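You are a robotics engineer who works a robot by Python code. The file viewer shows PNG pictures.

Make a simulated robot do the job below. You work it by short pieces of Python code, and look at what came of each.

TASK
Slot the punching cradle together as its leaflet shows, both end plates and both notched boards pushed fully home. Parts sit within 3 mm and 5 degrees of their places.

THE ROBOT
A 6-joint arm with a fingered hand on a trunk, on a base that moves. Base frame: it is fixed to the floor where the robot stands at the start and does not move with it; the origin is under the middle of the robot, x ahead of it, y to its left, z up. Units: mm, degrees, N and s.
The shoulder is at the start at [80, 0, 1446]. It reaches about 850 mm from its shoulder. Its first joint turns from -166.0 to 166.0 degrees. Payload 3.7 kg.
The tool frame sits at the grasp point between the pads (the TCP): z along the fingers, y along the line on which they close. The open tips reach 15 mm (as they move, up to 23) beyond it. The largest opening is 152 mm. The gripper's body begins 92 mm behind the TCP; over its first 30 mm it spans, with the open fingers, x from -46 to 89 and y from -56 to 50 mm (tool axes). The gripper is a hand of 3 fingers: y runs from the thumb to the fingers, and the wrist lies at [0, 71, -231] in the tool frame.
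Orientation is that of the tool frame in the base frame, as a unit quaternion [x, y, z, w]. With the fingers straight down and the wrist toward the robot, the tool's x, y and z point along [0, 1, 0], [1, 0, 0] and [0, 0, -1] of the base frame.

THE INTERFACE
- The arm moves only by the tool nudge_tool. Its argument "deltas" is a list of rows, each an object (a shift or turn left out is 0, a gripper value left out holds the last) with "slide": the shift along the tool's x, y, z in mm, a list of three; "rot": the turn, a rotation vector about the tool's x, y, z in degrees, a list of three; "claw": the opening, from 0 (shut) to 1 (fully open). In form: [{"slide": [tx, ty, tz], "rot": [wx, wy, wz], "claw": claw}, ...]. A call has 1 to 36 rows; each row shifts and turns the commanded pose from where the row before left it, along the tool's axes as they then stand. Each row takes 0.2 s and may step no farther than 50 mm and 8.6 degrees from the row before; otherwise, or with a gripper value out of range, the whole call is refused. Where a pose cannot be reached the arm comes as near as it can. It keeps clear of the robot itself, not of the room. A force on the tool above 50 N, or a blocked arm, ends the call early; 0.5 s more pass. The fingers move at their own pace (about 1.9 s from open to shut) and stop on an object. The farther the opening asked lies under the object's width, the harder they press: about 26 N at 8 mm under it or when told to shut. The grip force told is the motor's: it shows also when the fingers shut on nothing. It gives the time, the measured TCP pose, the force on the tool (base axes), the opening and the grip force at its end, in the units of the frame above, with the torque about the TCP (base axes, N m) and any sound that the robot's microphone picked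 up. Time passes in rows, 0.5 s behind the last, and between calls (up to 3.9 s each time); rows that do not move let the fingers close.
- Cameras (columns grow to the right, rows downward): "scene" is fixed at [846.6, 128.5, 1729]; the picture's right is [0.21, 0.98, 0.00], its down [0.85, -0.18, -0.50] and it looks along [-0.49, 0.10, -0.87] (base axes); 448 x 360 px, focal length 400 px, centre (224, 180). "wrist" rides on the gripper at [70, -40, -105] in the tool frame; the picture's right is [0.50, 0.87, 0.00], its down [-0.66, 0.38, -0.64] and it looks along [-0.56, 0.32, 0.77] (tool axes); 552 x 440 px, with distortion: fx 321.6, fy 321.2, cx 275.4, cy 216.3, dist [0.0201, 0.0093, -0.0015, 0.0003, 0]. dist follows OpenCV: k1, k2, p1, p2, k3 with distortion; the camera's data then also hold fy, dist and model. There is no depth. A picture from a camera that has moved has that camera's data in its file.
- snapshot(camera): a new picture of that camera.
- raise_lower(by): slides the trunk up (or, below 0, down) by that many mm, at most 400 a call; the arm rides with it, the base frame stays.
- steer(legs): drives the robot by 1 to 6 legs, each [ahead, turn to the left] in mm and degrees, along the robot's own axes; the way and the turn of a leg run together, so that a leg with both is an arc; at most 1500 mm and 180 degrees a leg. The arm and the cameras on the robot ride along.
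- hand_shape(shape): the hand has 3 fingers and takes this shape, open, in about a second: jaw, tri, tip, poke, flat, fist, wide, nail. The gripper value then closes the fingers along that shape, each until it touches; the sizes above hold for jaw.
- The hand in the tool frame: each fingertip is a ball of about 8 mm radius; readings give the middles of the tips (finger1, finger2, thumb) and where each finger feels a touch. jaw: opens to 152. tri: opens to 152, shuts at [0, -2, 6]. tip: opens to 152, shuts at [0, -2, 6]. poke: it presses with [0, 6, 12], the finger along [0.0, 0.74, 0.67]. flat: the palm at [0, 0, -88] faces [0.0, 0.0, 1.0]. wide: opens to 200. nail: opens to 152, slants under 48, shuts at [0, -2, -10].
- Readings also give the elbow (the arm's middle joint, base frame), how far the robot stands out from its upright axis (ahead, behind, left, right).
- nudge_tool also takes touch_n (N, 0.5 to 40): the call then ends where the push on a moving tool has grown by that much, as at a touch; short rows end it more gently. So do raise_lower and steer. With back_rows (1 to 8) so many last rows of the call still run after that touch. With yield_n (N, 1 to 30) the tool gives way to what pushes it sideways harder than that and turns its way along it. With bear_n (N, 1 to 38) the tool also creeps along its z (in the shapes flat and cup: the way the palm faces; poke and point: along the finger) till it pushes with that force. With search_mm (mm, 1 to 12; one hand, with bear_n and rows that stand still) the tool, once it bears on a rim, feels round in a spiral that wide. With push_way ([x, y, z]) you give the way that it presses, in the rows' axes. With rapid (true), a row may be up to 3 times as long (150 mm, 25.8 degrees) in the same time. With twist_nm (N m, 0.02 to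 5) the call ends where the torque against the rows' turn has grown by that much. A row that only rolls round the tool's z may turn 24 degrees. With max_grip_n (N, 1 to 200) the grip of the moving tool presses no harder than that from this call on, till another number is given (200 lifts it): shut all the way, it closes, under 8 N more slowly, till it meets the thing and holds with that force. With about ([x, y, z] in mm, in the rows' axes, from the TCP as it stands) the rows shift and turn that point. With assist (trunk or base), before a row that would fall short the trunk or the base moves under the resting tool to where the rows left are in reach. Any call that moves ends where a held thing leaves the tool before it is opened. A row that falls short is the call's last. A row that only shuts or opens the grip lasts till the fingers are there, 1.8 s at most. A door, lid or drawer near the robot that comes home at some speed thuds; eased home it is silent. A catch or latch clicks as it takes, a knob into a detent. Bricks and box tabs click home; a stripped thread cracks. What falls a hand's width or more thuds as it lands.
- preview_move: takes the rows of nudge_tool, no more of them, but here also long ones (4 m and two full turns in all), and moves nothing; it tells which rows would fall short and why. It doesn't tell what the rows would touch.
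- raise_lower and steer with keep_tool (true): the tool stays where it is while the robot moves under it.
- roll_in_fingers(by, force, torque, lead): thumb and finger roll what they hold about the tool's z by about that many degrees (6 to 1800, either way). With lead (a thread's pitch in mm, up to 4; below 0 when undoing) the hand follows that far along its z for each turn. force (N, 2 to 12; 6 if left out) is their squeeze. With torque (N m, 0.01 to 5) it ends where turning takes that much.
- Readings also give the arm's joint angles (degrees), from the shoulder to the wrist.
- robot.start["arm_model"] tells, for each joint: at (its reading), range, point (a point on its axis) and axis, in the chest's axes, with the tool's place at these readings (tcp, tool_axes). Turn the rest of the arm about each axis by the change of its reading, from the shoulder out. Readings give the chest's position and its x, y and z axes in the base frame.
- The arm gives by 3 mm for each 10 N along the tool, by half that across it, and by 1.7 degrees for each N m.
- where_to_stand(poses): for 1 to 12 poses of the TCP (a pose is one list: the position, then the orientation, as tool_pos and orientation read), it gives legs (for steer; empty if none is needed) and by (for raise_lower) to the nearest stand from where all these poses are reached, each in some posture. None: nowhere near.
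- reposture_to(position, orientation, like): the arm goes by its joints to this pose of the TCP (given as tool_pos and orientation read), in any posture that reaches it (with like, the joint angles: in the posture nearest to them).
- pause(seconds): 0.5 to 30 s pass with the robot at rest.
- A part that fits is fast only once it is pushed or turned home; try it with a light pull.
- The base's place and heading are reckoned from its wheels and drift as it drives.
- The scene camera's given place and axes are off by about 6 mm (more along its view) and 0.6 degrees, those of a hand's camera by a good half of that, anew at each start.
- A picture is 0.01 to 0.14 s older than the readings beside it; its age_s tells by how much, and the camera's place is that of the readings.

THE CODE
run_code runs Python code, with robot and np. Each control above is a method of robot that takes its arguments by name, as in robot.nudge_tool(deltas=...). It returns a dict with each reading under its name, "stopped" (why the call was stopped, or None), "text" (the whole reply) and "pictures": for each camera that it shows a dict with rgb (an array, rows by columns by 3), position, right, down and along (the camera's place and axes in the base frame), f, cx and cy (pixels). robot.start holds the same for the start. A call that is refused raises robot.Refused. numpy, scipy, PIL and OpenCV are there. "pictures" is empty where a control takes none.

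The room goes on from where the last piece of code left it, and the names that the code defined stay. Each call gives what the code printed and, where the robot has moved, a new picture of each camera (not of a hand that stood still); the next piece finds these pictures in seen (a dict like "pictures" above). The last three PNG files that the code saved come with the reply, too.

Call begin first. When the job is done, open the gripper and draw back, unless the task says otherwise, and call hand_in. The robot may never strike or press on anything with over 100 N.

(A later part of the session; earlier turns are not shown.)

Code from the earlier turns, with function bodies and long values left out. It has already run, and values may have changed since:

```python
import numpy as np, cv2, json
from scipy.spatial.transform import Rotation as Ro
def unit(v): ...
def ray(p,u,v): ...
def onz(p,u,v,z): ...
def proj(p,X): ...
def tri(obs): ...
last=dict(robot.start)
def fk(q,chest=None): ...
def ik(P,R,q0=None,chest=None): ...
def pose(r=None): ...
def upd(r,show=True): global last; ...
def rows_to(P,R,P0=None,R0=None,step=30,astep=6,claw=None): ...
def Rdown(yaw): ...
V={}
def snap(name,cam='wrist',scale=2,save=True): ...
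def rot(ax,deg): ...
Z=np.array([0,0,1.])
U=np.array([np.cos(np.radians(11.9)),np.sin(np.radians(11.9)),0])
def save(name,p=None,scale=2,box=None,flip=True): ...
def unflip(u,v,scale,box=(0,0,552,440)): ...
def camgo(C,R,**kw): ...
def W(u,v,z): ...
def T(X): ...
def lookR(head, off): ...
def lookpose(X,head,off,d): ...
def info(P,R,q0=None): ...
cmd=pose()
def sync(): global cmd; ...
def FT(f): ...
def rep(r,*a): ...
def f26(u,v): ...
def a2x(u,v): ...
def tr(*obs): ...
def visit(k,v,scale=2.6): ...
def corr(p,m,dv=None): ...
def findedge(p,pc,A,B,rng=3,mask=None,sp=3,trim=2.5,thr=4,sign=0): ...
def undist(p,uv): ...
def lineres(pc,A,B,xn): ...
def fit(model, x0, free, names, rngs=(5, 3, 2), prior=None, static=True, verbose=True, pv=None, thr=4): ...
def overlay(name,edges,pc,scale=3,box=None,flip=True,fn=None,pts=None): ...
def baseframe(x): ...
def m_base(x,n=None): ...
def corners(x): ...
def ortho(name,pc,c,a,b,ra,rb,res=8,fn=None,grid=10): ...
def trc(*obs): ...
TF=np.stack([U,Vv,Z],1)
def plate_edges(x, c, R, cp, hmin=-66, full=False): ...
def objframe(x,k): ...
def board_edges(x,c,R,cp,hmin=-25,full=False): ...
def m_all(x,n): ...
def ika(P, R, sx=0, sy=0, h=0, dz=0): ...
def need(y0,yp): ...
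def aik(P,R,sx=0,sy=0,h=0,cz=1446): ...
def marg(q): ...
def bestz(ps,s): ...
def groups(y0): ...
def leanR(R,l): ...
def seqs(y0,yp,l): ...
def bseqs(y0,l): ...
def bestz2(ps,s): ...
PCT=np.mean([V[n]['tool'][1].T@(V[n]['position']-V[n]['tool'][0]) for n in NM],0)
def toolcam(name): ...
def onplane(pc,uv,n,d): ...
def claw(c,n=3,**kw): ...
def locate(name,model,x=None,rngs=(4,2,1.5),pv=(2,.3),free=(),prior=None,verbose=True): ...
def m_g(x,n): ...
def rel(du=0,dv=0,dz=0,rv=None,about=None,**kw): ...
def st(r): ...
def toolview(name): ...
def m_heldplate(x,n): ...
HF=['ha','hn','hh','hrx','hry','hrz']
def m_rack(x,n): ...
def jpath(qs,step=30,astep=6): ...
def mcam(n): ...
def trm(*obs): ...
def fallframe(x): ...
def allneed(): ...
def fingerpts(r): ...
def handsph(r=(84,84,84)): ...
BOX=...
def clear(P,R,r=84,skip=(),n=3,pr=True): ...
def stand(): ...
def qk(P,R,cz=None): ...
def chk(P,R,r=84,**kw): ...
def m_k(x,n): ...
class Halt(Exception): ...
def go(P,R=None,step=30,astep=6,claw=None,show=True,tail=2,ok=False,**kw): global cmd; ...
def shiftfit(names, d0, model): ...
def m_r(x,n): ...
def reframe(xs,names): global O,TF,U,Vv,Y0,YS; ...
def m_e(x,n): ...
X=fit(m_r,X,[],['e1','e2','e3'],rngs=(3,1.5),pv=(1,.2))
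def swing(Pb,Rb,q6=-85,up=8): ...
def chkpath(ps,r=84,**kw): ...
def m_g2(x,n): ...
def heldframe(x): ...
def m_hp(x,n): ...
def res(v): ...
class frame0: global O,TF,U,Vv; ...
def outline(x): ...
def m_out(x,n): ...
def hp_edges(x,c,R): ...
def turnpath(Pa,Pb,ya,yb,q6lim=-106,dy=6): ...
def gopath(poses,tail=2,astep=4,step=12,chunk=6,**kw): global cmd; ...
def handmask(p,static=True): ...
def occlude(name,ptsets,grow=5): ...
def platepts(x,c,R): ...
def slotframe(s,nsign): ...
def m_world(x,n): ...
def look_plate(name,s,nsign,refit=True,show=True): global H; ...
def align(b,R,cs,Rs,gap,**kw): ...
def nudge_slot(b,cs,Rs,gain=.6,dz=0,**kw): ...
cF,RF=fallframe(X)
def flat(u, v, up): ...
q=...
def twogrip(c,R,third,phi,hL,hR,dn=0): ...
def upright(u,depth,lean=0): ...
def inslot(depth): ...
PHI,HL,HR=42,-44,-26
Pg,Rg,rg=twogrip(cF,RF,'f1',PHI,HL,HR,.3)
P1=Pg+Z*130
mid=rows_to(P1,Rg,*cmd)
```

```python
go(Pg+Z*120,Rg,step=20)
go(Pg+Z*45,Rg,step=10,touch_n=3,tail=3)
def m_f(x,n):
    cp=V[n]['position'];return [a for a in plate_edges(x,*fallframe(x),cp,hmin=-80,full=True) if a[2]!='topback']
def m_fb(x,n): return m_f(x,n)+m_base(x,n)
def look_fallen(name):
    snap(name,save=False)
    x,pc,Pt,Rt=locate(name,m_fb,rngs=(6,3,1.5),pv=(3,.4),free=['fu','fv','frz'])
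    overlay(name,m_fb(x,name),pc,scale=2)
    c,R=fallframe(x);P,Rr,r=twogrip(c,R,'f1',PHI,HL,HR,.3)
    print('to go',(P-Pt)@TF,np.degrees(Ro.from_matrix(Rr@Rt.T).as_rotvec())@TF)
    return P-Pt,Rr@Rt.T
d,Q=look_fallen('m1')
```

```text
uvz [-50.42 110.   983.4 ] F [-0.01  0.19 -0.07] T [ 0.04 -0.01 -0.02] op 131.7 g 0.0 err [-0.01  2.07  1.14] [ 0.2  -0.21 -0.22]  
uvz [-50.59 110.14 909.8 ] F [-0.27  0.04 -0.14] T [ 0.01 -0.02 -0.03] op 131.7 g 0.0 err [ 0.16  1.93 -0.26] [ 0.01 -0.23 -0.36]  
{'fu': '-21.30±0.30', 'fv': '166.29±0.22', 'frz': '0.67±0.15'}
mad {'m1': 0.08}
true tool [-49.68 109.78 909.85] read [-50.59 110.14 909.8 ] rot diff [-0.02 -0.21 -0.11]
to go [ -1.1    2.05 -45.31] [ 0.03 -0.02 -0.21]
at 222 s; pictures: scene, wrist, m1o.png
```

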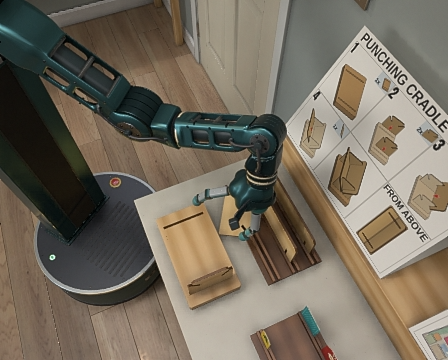

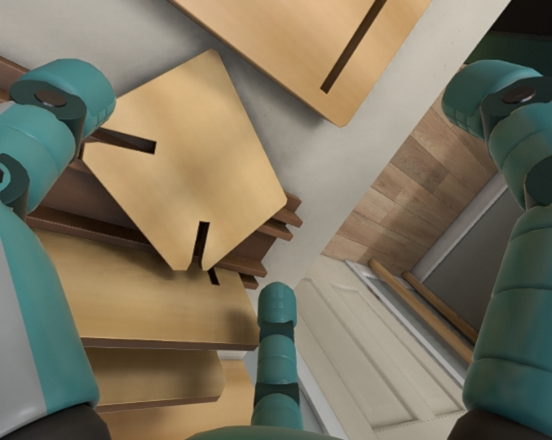

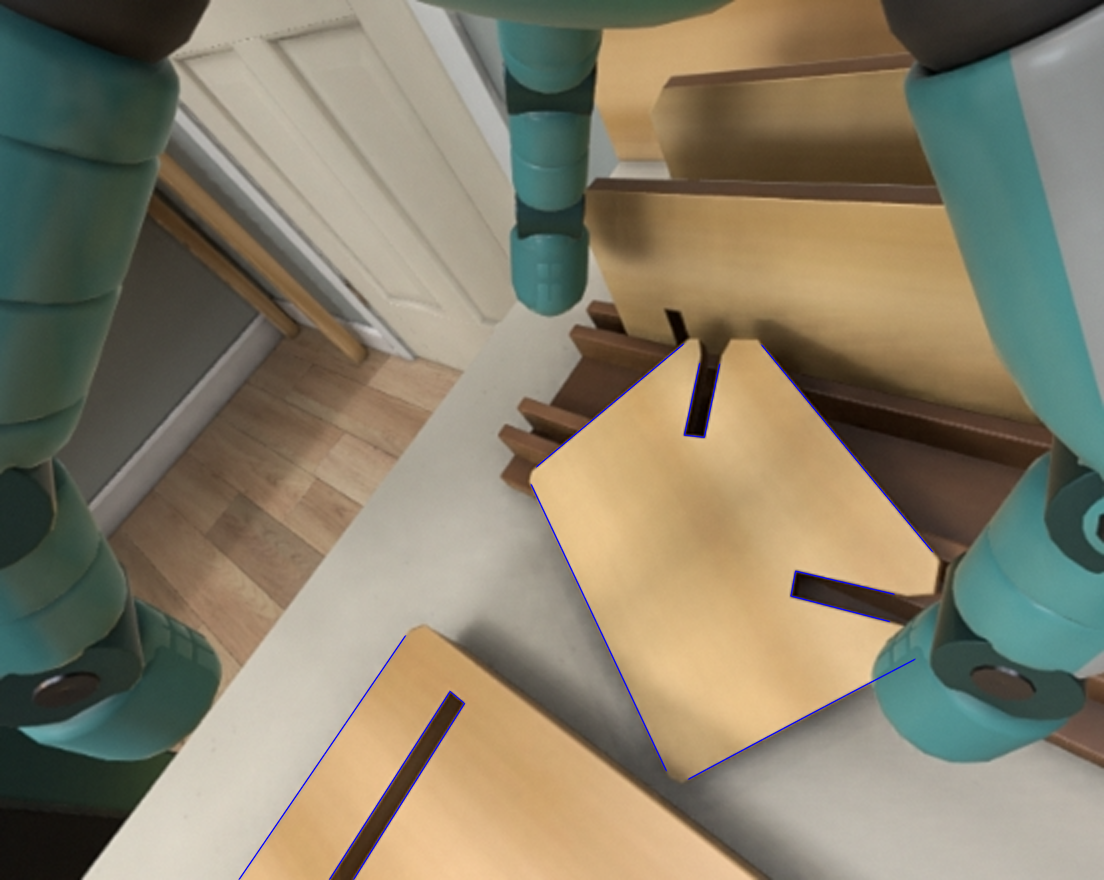

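```python
claw(.91,2)
go(cmd[0]+d+Z*15,Q@cmd[1],step=5,touch_n=2,tail=3)
d,Q=look_fallen('m2')
go(cmd[0]+d,Q@cmd[1],step=2,touch_n=2,tail=3)
d,Q=look_fallen('m3');st(last)
```

```text
0.91 op 138.3 g 0.0 [[67.0, 39.1, 6.4], [-66.9, 38.0, 5.7], [0.0, -77.4, 5.8]] r [77.57 76.94 77.4 ] F [ 0.07 -0.16  0.17] None {}
uvz [-51.36 111.66 879.  ] F [-0.16  0.1   0.12] T [ 0.02 -0.01  0.02] op 138.3 g 0.2 err [-0.17  2.47  0.23] [ 0.04 -0.22 -0.48]  
{'fu': '-21.29±0.29', 'fv': '166.20±0.21', 'frz': '0.65±0.14'}
mad {'m2': 0.1}
true tool [-50.98 110.79 879.33] read [-51.36 111.66 879.  ] rot diff [-0.02 -0.11 -0.04]
to go [  0.2    0.95 -14.79] [ 0.03 -0.09 -0.21]
uvz [-51.58 113.36 864.4 ] F [ 0.1  -0.24  0.03] T [-0.02  0.01  0.02] op 138.3 g 0.1 err [0.25 1.72 0.04] [ 0.28 -0.15 -0.09]  
{'fu': '-21.36±0.29', 'fv': '166.21±0.21', 'frz': '0.68±0.14'}
mad {'m3': 0.11}
true tool [-50.34 112.25 865.3 ] read [-51.58 113.36 864.4 ] rot diff [0.13 0.13 0.06]
to go [-0.49 -0.5  -0.76] [ 0.08 -0.17  0.31]
   tips [[67.0, 39.1, 6.4], [-66.9, 38.0, 5.7], [0.0, -77.4, 5.8]] [None, None, [0.1, -8.8, 6.2]]
at 228 s; pictures: scene, wrist, m2o.png, m3o.png
```

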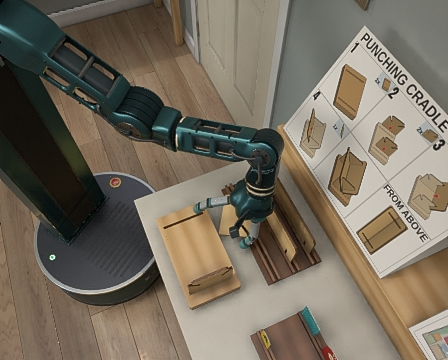

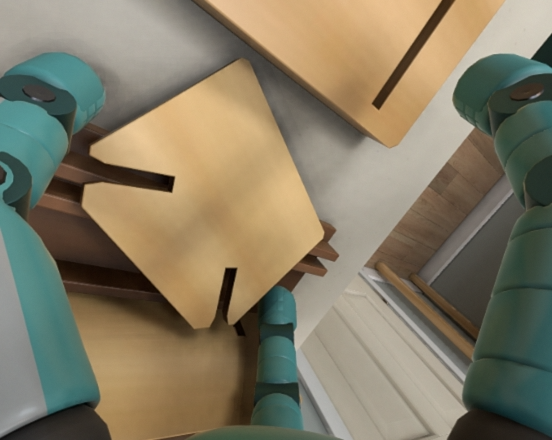

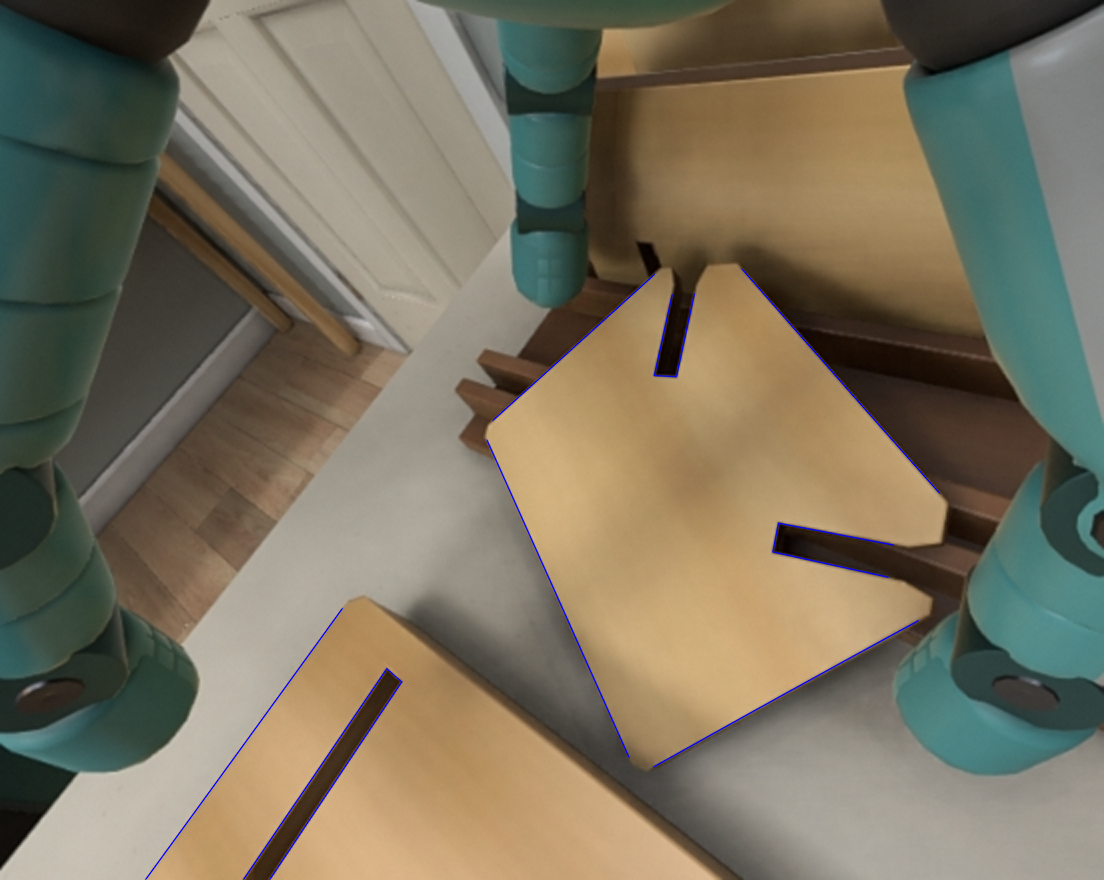

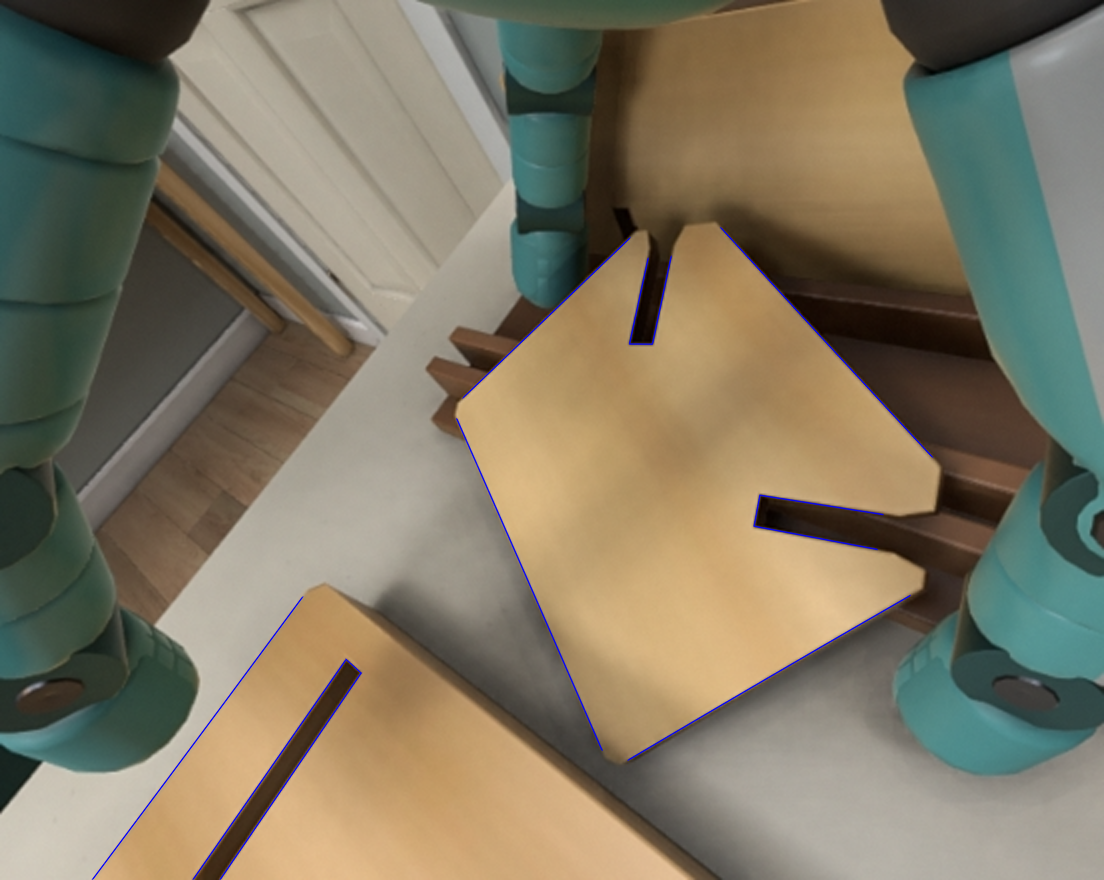

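```python
rel(-.3,-.3,-1.2,step=1,touch_n=2)
for c in (.83,.79,.75):
    r=claw(c,4,max_grip_n=10)
snap('m4',save=False);save('m4',scale=2)
```

```text
uvz [-51.98 112.94 863.2 ] F [-0.19  0.24  0.01] T [-0.03  0.02  0.02] op 138.3 g 0.0 err [0.36 1.84 0.04] [ 0.25 -0.17 -0.24]  
0.83 op 123.6 g 0.3 [[60.7, 34.5, 6.1], [-60.9, 35.1, 5.9], [0.6, -71.4, 6.0]] r [69.82 70.29 71.4 ] F [ 0.02 -0.03  0.03] None {}
0.79 op 117.3 g 0.8 [[56.0, 33.7, 6.6], [-59.5, 33.7, 5.9], [0.2, -66.6, 6.1]] r [65.36 68.38 66.6 ] F [ 0.18 -0.18 -0.09] None {'touch': [None, [-55.2, 27.7, 6.9], [-3.7, -62.2, 2.2]]}
0.75 op 115.1 g 6.5 [[53.4, 30.9, 7.0], [-57.9, 33.6, 5.6], [0.2, -66.6, 6.1]] r [61.7  66.94 66.6 ] F [-0.07 -0.29 -0.08] None {'touch': [None, [-54.2, 27.5, 6.8], [-3.7, -62.2, 3.4]]}
at 234 s; pictures: scene, wrist, m4.png
```

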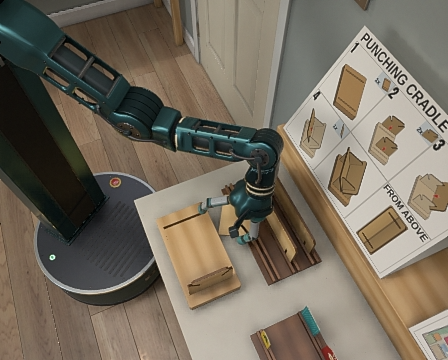

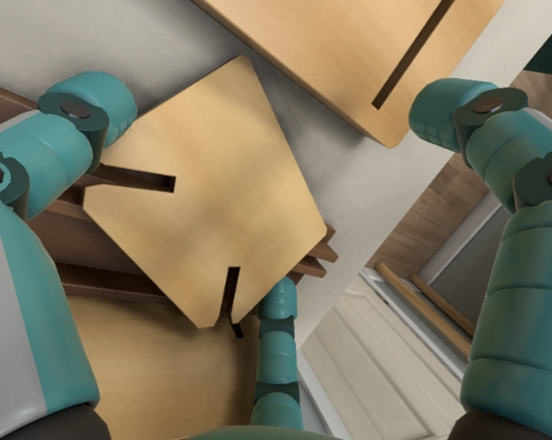

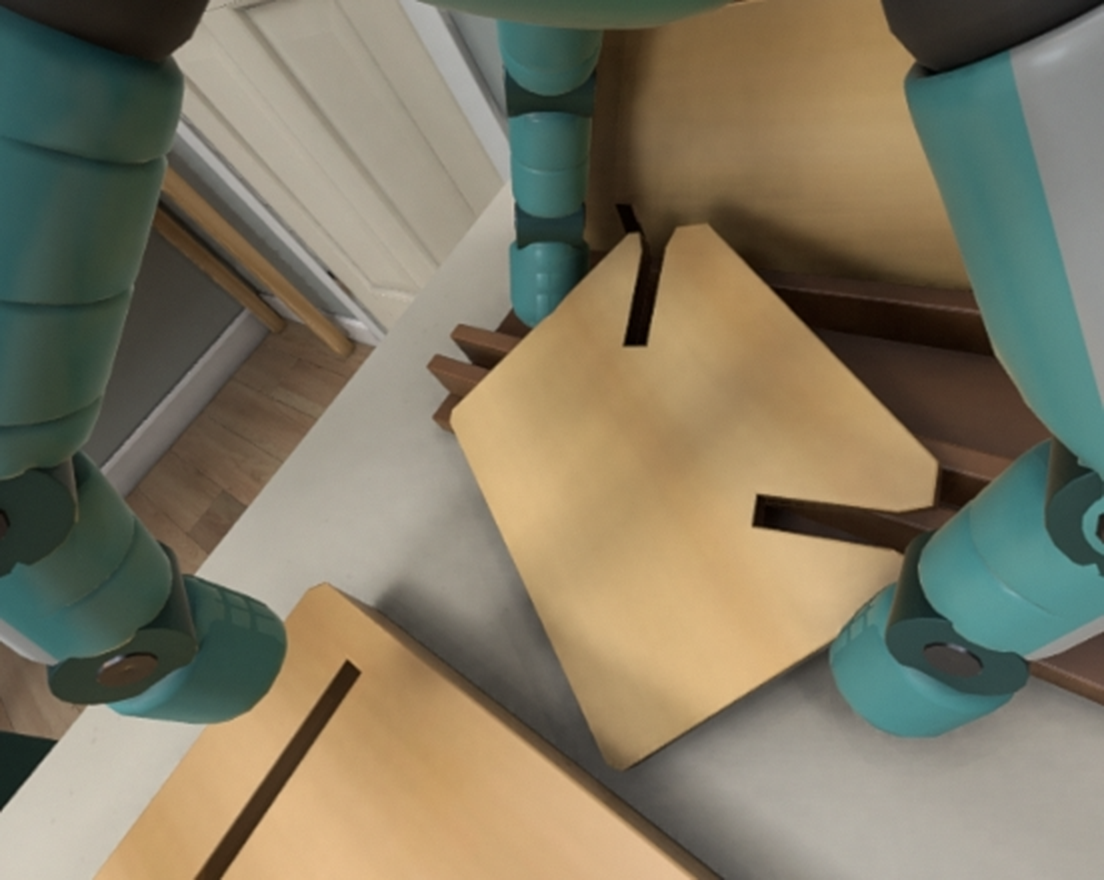

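```python
r=claw(0,8,max_grip_n=12)
snap('m5',save=False);save('m5',scale=2)
r=rel(0,-1,10,step=2,tail=4);st(r)
snap('m6',save=False);save('m6',scale=2)
```

```text
0 op 98.7 g 12.4 [[38.9, 22.4, 6.9], [-56.4, 32.8, 6.1], [0.4, -65.2, 5.9]] r [44.89 65.24 65.2 ] F [ 0.01  0.08 -0.08] None {'touch': [None, [-53.5, 29.3, 7.4], [-3.4, -61.0, 1.2]]}
uvz [-53.   112.56 874.4 ] F [-0.11 -0.15 -0.28] T [-0.01 -0.01 -0.03] op 98.7 g 11.9 err [ 1.37  1.22 -1.16] [ 0.28 -0.15 -0.09]  {'touch': [None, [-54.0, 29.6, 6.8], [-3.0, -61.2, 0.0]]}
   tips [[38.9, 22.4, 6.9], [-56.4, 32.8, 6.1], [0.4, -65.2, 5.9]] [None, [-54.0, 29.6, 6.8], [-3.0, -61.2, 0.0]]
at 239 s; pictures: scene, wrist, m5.png, m6.png
```

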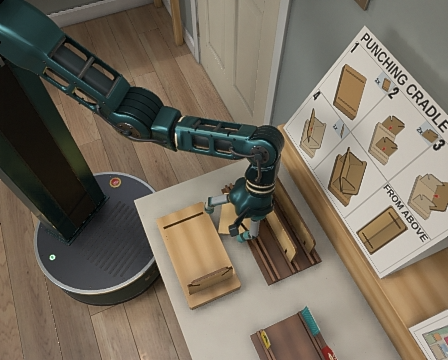

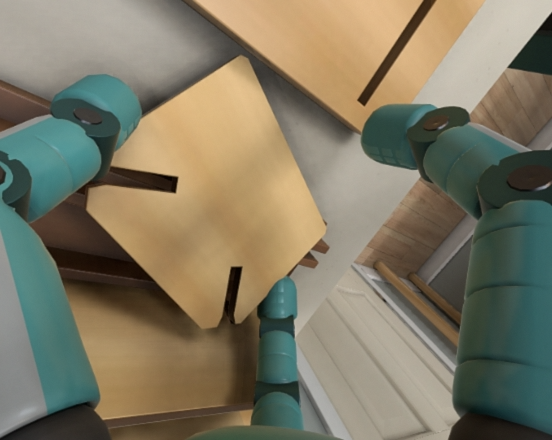

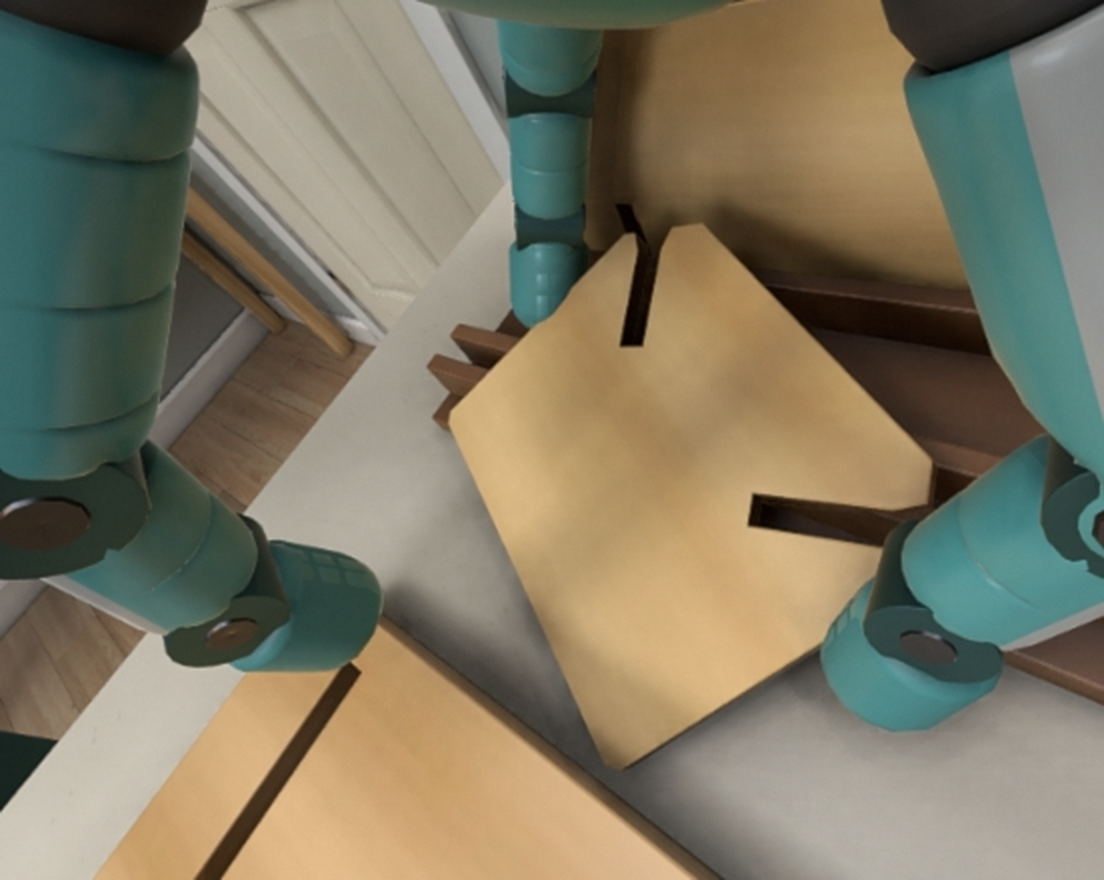

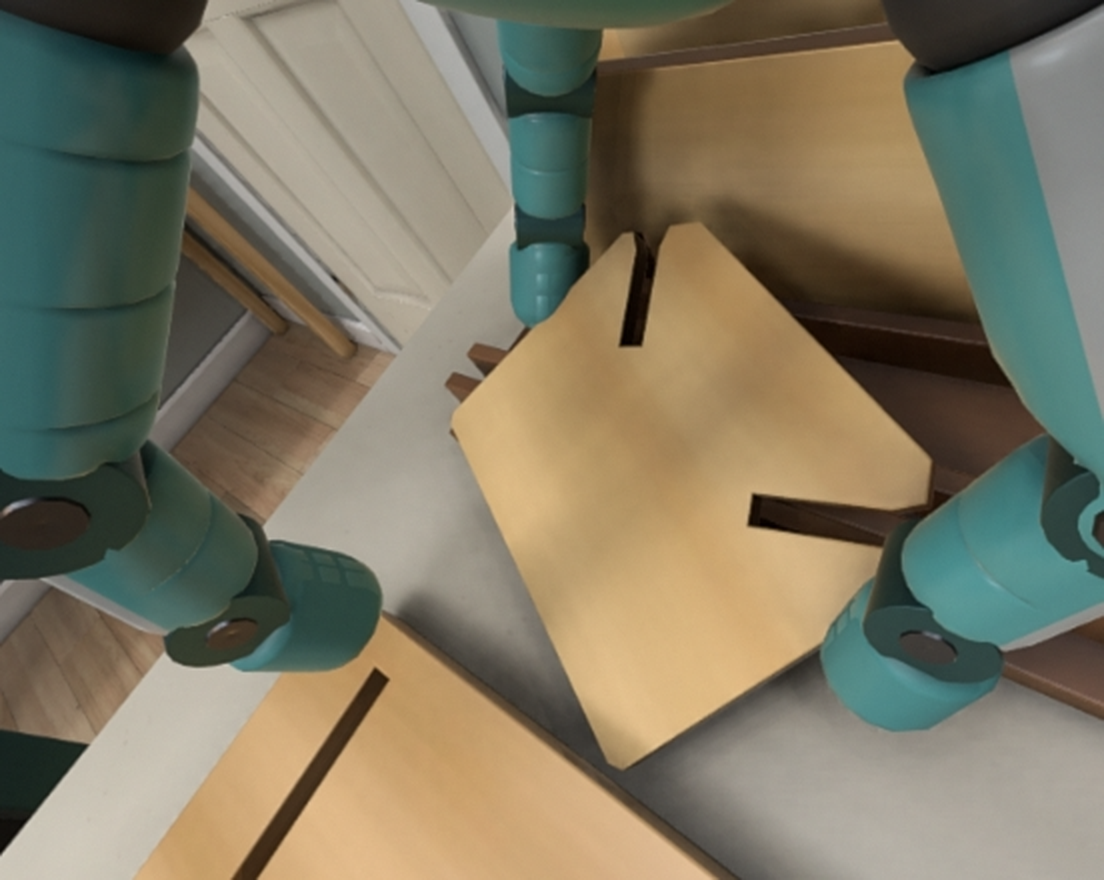

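```python
G0=(Rg.T@(cF-Pg),Rg.T@RF)
def genframe(x): return G0[0]+G0[1]@np.array([x['ha'],x['hn'],x['hh']]),G0[1]@Ro.from_rotvec(np.radians([x['hrx'],x['hry'],x['hrz']])).as_matrix()
heldframe=genframe
def m_hp(x,n):
    c,R=heldframe(x);return [a for a in plate_edges(x,c,R,PCT,hmin=-81,full=True) if a[2]!='topback']
H=dict(X);H.update({k:0. for k in HF})
def heldinfo():
    c,R=heldframe(H);ft=np.array(last['fingertips'])
    print('tips in plate frame',[(R.T@(f-c)).round(1) for f in ft],'phi %.1f'%np.degrees(np.arctan2(-R[2,2],R[2,1])))
for nm in ('m5','m6'):
    n=toolview(nm);H=fit(m_hp,H,HF,[n],rngs=(6,3,1.5),static=False);heldinfo()
overlay(n,m_hp(H,n),toolcam('m6'),scale=2)
def toolfor(c,R):
    ch,Rh=heldframe(H);Rt=R@Rh.T;return c-Rt@ch,Rt
def slerp(A,B,t): return Ro.from_rotvec(Ro.from_matrix(B@A.T).as_rotvec()*t).as_matrix()@A
def partclear(P,R,pts,skip=()):
    C=T(P+pts@R.T);o=[]
    for k,b in BOX.items():
        if k in skip: continue
        lo=np.array(b[::2]);hi=np.array(b[1::2]);o.append((round(float(np.linalg.norm(np.maximum(0,np.maximum(lo-C,C-hi)),axis=1).min()),1),k))
    return sorted(o)[0]
RR=(45,65,65);pp=platepts(H,*heldframe(H))
Pe,Re=toolfor(*inslot(-40));print(T(Pe))
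P0=W(-60,85,935);R0=cmd[1]
for t in np.linspace(0,1,6):
    P=P0+(Pe-P0)*t+Z*25*np.sin(np.pi*t);R=slerp(R0,Re,t)
    print([None if (q:=qk(P,R,cz)) is None else round(marg(q)) for cz in (1318,1380,1440)],partclear(P,R,pp),end=' ');clear(P,R,RR,n=1)
print([(d,round(marg(qk(*toolfor(*inslot(d)),1440))),clear(*toolfor(*inslot(d)),RR,pr=False)) for d in (0,4)])
```

```text
{'ha': '-1.52±0.05', 'hn': '-1.37±0.13', 'hh': '-2.15±0.03', 'hrx': '0.61±0.10', 'hry': '-1.92±0.04', 'hrz': '-0.35±0.09'}
mad {'m5t': 0.08}
tips in plate frame [array([  7.8, -51.7, -91.5]), array([-55.6,  -0.4, -41.1]), array([ 56.9,   0.2, -27.8])] phi 42.4
{'ha': '-1.56±0.05', 'hn': '-2.22±0.14', 'hh': '-2.18±0.03', 'hrx': '2.06±0.10', 'hry': '-1.98±0.04', 'hrz': '-0.19±0.09'}
mad {'m6t': 0.07}
tips in plate frame [array([  7.6, -53.1, -90.2]), array([-55.6,  -0.4, -41. ]), array([ 56.9,   0.2, -27.8])] phi 43.8
[-114.65    4.11  913.85]
[8, 18, 15] (46.9, 'base') clear [(57.6, 'd1', 'f2')]
[5, 15, 24] (59.4, 'base') clear [(68.9, 'd1', 'f2')]
[7, 15, 23] (66.2, 'base') clear [(81.2, 'd1', 'f2')]
[9, 16, 23] (59.2, 'base') clear [(77.8, 'base', 'f1')]
[9, 13, 18] (49.0, 'base') clear [(56.6, 'base', 'f1')]
[3, 5, 8] (40.0, 'base') clear [(33.8, 'base', 'f1')]
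[(0, 11, 8.6), (4, 11, 4.6)]
at 239 s; pictures: m6to.png
```

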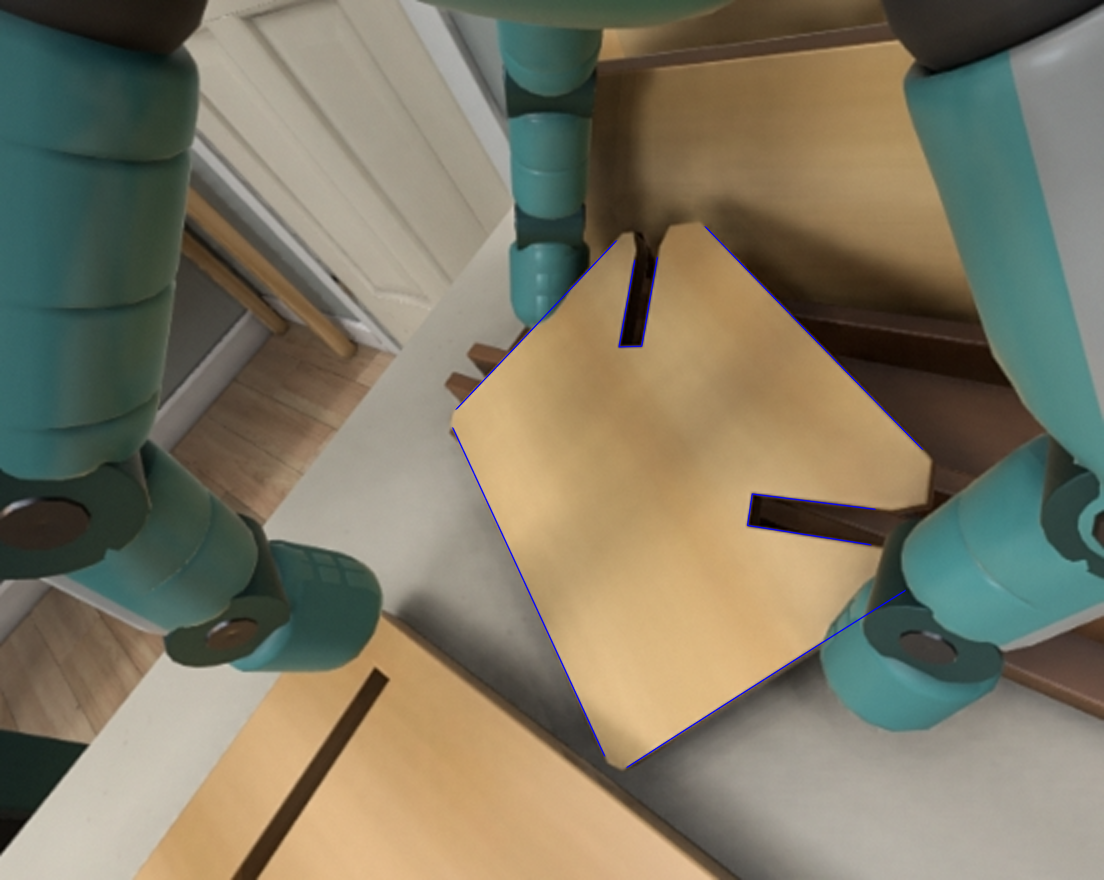

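```python
r=go(W(-55,105,905),step=4);st(r)
r=go(W(-60,85,920),step=5);st(r)
P0=cmd[0];R0=cmd[1]
pth=[(P0+(Pe-P0)*t+Z*10*np.sin(np.pi*t),slerp(R0,Re,t)) for t in np.linspace(0,1,16)]
gopath(pth[1:7],astep=2.5,step=5)
r=upd(robot.raise_lower(by=125,keep_tool=True));print(r['chest position'],np.linalg.norm(cmd[0]-pose()[0]));sync()
if r['stopped']: raise Halt()
gopath(pth[7:],astep=2.5,step=5,chunk=5)
snap('m7',save=False);n=toolview('m7');H=fit(m_hp,H,HF,[n],rngs=(5,2.5,1.5),static=False);heldinfo()
overlay(n,m_hp(H,n),toolcam('m7'),scale=2)
```

```text
uvz [-55.39 104.19 906.2 ] F [ 0.04 -0.23 -0.42] T [-0.03 -0.02 -0.03] op 98.8 g 12.5 err [ 0.39  0.81 -1.2 ] [ 0.28 -0.15 -0.09]  {'touch': [None, [-53.6, 28.8, 7.7], [-2.9, -61.0, 0.9]]}
   tips [[38.9, 22.4, 6.9], [-56.4, 32.8, 6.1], [0.4, -65.2, 5.9]] [None, [-53.6, 28.8, 7.7], [-2.9, -61.0, 0.9]]
uvz [-60.75  83.78 921.2 ] F [ 0.08 -0.52 -0.34] T [-0.01  0.   -0.02] op 98.7 g 12.1 err [ 0.75  1.22 -1.2 ] [ 0.28 -0.15 -0.09]  {'touch': [None, [-54.3, 29.6, 6.6], [-2.4, -61.0, 1.0]]}
   tips [[38.9, 22.4, 6.9], [-56.4, 32.8, 6.1], [0.4, -65.2, 5.9]] [None, [-54.3, 29.6, 6.6], [-2.4, -61.0, 1.0]]
[-81.  52. 929.] J [ -17.   21.    0.  108.  -47. -105. -133.] op 98.6 g 11.9 e 2.3 [None, [-53.9, 29.6, 6.9], [-2.7, -60.8, 1.3]]
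pos [415.9, 171.1, 928.9] q [-0.677, 0.733, -0.063, 0.022] F [0.1, 0.2, -1.4] T [0.03, 0.02, 0.0] open 98.1 grip 12.1 J [-17.4, 14.2, 0.0, 89.7, -44.7, -88.0, -115.3] stopped None {'touch': [None, [-54.4, 29.2, 7.0], [-2.9, -61.9, 1.1]]}
[110.9, -216.1, 1441.7] 2.2481693131543468
[-101.   25.  923.] J [-28.   3.   0.  94. -65. -94. -78.] op 98.4 g 12.1 e 1.4 [None, [-54.5, 28.2, 7.0], [-2.9, -61.1, 1.3]]
[-116.    4.  913.] J [ -36.    2.    0.   82.  -74. -107.  -44.] op 98.3 g 11.6 e 1.8 [None, [-53.5, 28.2, 7.5], [-2.6, -61.5, 1.1]]
{'ha': '-1.10±0.05', 'hn': '-1.68±0.17', 'hh': '-2.38±0.03', 'hrx': '1.62±0.13', 'hry': '-2.67±0.04', 'hrz': '0.57±0.11'}
mad {'m7t': 0.23}
tips in plate frame [array([  5.4, -53.1, -90.4]), array([-56.6,   0.1, -40.1]), array([ 55.8,  -0.2, -27.2])] phi 43.5
at 258 s; pictures: scene, wrist, m7to.png
```

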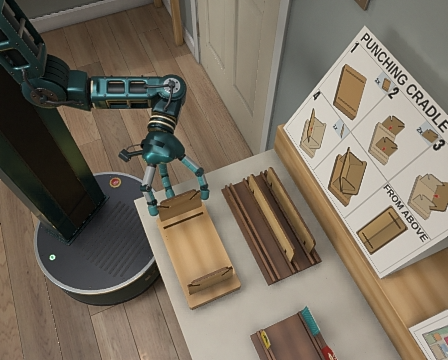

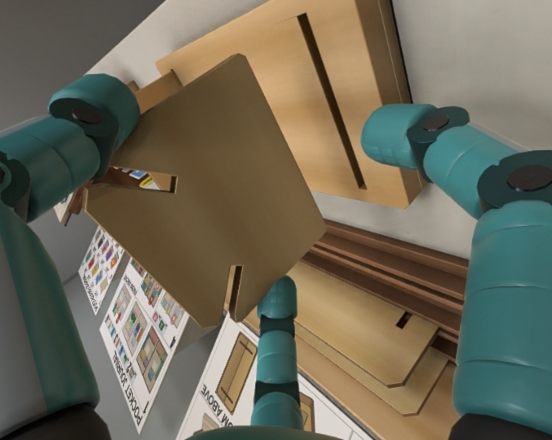

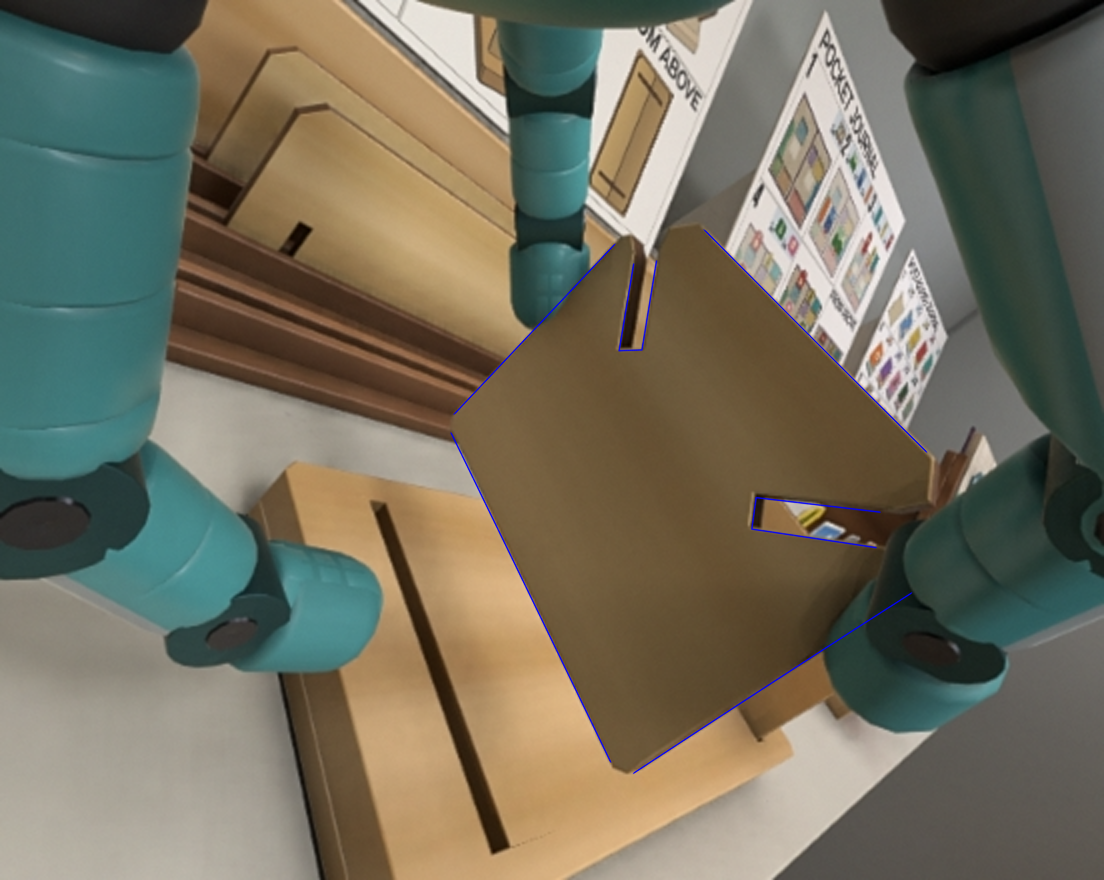

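```python
def vis_edges(poly,c,R,t,cp,idx=None,minpx=3.0):
    # poly: clockwise outline (a,h); front edges, plus back edges where the side face shows
    l=R.T@(cp-c);s_=np.sign(l[1]);E=[]
    for i in range(len(poly)):
        if idx is not None and i not in idx: continue
        p,q=poly[i],poly[(i+1)%len(poly)];d=unit(q-p);nr=np.array([-d[1],d[0]]);m=(p+q)/2
        f=lambda p,n_:c+R@np.array([p[0],n_,p[1]])
        off=(l[[0,2]]-m)@nr;dist=np.linalg.norm(l-np.array([m[0],0,m[1]]))
        wpx=2*t*off/dist/dist*321
        if wpx<=.3: E.append((f(p,s_*t),f(q,s_*t),f'f{i}'))
        elif wpx>=minpx: E+=[(f(p,s_*t),f(q,s_*t),f'f{i}'),(f(p,-s_*t),f(q,-s_*t),f'b{i}')]
        else: E.append((f(p,-s_*t),f(q,-s_*t),f'b{i}'))
    return E
def platepoly(x):
    o=outline(x);return np.array(o+[np.array([-a,h]) for a,h in o[::-1]])
c_,R_=heldframe(H);print('cam in plate frame',R_.T@(PCT-c_))
KEEP=[e[2] for e in vis_edges(platepoly(H),c_,R_,2.75,PCT,idx=[2,3,4,7,9,11,14,15,16,19])];print(KEEP)
def m_hp(x,n):
    c,R=heldframe(x);P=platepoly(x);E=[];s_=-1
    for k in KEEP:
        i=int(k[1:]);n_=(s_ if k[0]=='f' else -s_)*2.75
        if k[0]=='b' and i in(2,3,4,14,15,16): continue
        E.append((c+R@np.array([P[i][0],n_,P[i][1]]),c+R@np.array([P[(i+1)%20][0],n_,P[(i+1)%20][1]]),k))
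    return E
FALLEN=False
b,R,cs,Rs=look_plate('m8',-1,1,show=False);print({fit.obs[k][2]:round(float(np.median(v)),2) for k,v in fit.res.items()})
align(b,R,cs,Rs,6,step=3,astep=1,tail=3,touch_n=2)
def look_plate(name,s,nsign,refit=True,show=True,box=(100,0,452,340)):
    global H
    snap(name,save=False);n=toolview(name)
    if refit: H=fit(m_hp,H,HF,[n],rngs=(2.5,1.5) if refit is True else refit,static=False,prior={k:(1 if len(k)==2 else 1) for k in HF})
    occlude(name,[platepts(H,*heldframe(H))])
    x,pc,Pt,Rt=locate(name,m_world,rngs=(5,2.5,1.5),pv=(3,.4))
    ch,Rh=heldframe(H);c=Pt+Rt@ch;R=Rt@Rh;cs,Rs=slotframe(s,nsign)
    b=c-R[:,2]*X['ph'];e=Rs.T@(b-cs);ea=np.degrees(Ro.from_matrix(Rs.T@R).as_rotvec())
    print('bottom middle vs slot (along, across, up)',e,'angles',ea)
    if show: overlay(name,m_world(x,name)+[(Pt+Rt@a[0],Pt+Rt@a[1],'!') for a in m_hp(H,n)],pc,scale=4,box=box)
    return b,R,cs,Rs
b,R,cs,Rs=look_plate('m9',-1,1)
```

```text
cam in plate frame [  65.89 -130.05   -3.48]
['b2', 'f3', 'b3', 'f4', 'b7', 'f9', 'f11', 'f14', 'b14', 'f15', 'f16', 'f19']
{'ha': '-1.28±0.05', 'hn': '-1.38±0.14', 'hh': '-2.54±0.03', 'hrx': '1.68±0.11', 'hry': '-2.40±0.05', 'hrz': '0.63±0.10'}
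mad {'m8t': 0.11}
{}
mad {'m8': 0.17}
true tool [-115.93    3.81  913.43] read [-115.98    3.86  912.6 ] rot diff [-0.2   0.09 -0.28]
bottom middle vs slot (along, across, up) [ 1.41 -1.   39.15] angles [-0.44 -0.42  0.33]
{'slot': 0.07, 'slotend': -0.01, 'rim': -0.03}
uvz [-115.42    5.78  879.8 ] F [-0.18  0.01 -0.26] T [ 0.02 -0.    0.  ] op 98.3 g 11.8 err [ 1.51 -0.35  0.69] [-0.21 -0.37 -0.01]  {'touch': [None, [-53.8, 27.2, 7.6], [-3.3, -60.8, 1.4]]}
{'ha': '-1.43±0.05', 'hn': '-1.34±0.16', 'hh': '-2.53±0.03', 'hrx': '1.51±0.13', 'hry': '-2.60±0.05', 'hrz': '0.45±0.09'}
mad {'m9t': 0.16}
{}
mad {'m9': 0.09}
true tool [-115.73    4.16  879.97] read [-115.42    5.78  879.8 ] rot diff [-0.12 -0.46 -0.03]
bottom middle vs slot (along, across, up) [ 0.87 -0.7   6.01] angles [-0.01 -0.11  0.32]
at 261 s; pictures: scene, wrist, m9o.png
```

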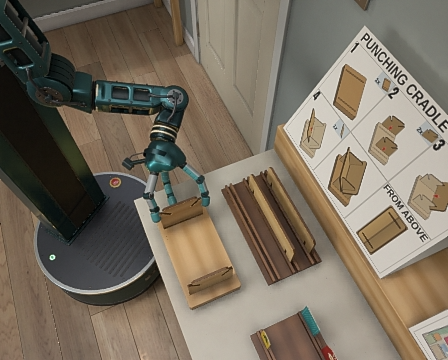

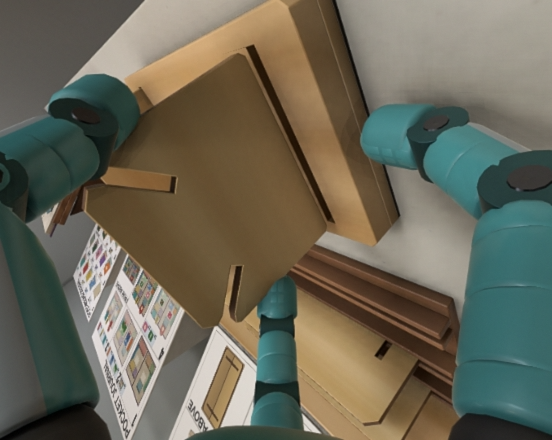

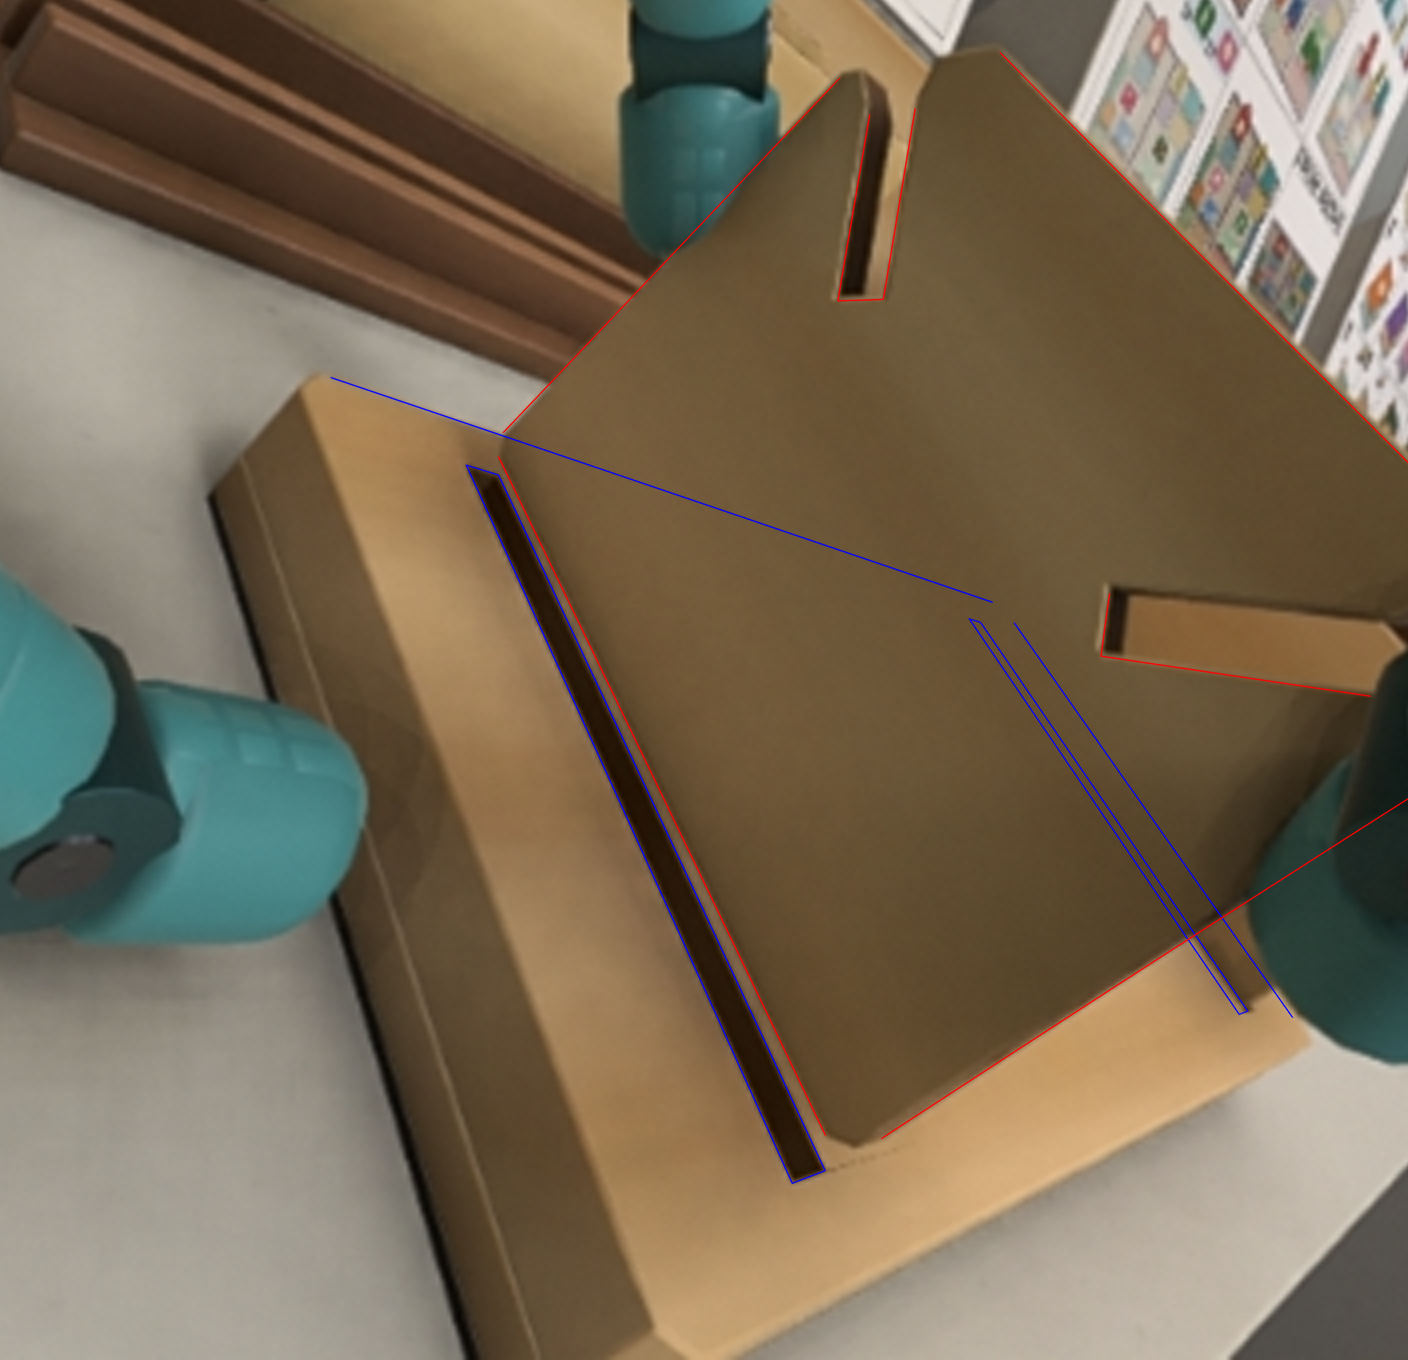

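```python
e=Rs.T@(b-cs)
Q=Rs@R.T
go(cmd[0]-.7*(Rs[:,0]*e[0]+Rs[:,1]*e[1])-Z*4,Q@cmd[1],step=1,tail=3,touch_n=2)
for i in range(4):
    b,R,cs,Rs=look_plate('m10',-1,1,refit=False,show=True)
    e=Rs.T@(b-cs)
    if abs(e[1])<.4 and abs(e[0])<1.2: break
    nudge_slot(b,cs,Rs,.6,-.5*(e[2]-.7))
```

```text
uvz [-115.84    6.6   875.6 ] F [ 0.18  0.06 -0.47] T [ 0.04  0.02 -0.02] op 98.2 g 12.2 err [ 2.43 -0.57  0.89] [ 0.01 -0.06 -0.12]  {'touch': [None, [-54.2, 27.7, 7.0], [-3.0, -62.1, 0.8]]}
{}
mad {'m10': 0.06}
true tool [-115.94    5.66  876.36] read [-115.84    6.6   875.6 ] rot diff [-0.15 -0.28 -0.27]
bottom middle vs slot (along, across, up) [-0.34 -0.82  2.47] angles [ 0.14 -0.25 -0.14]
uvz [-113.55    5.86  875.4 ] F [ 0.02 -0.31 -0.24] T [0.01 0.04 0.  ] op 97.7 g 12.3 err [ 0.63 -0.03  0.2 ] [ 0.01 -0.06 -0.12]  {'touch': [None, [-54.6, 27.9, 6.9], [-3.3, -61.1, 1.4]]}
{}
mad {'m10': 0.05}
true tool [-114.74    5.29  874.95] read [-113.55    5.86  875.4 ] rot diff [-0.05 -0.3  -0.2 ]
bottom middle vs slot (along, across, up) [-0.06  0.38  1.07] angles [ 0.15 -0.15 -0.07]
at 265 s; pictures: scene, wrist, m10o.png
```

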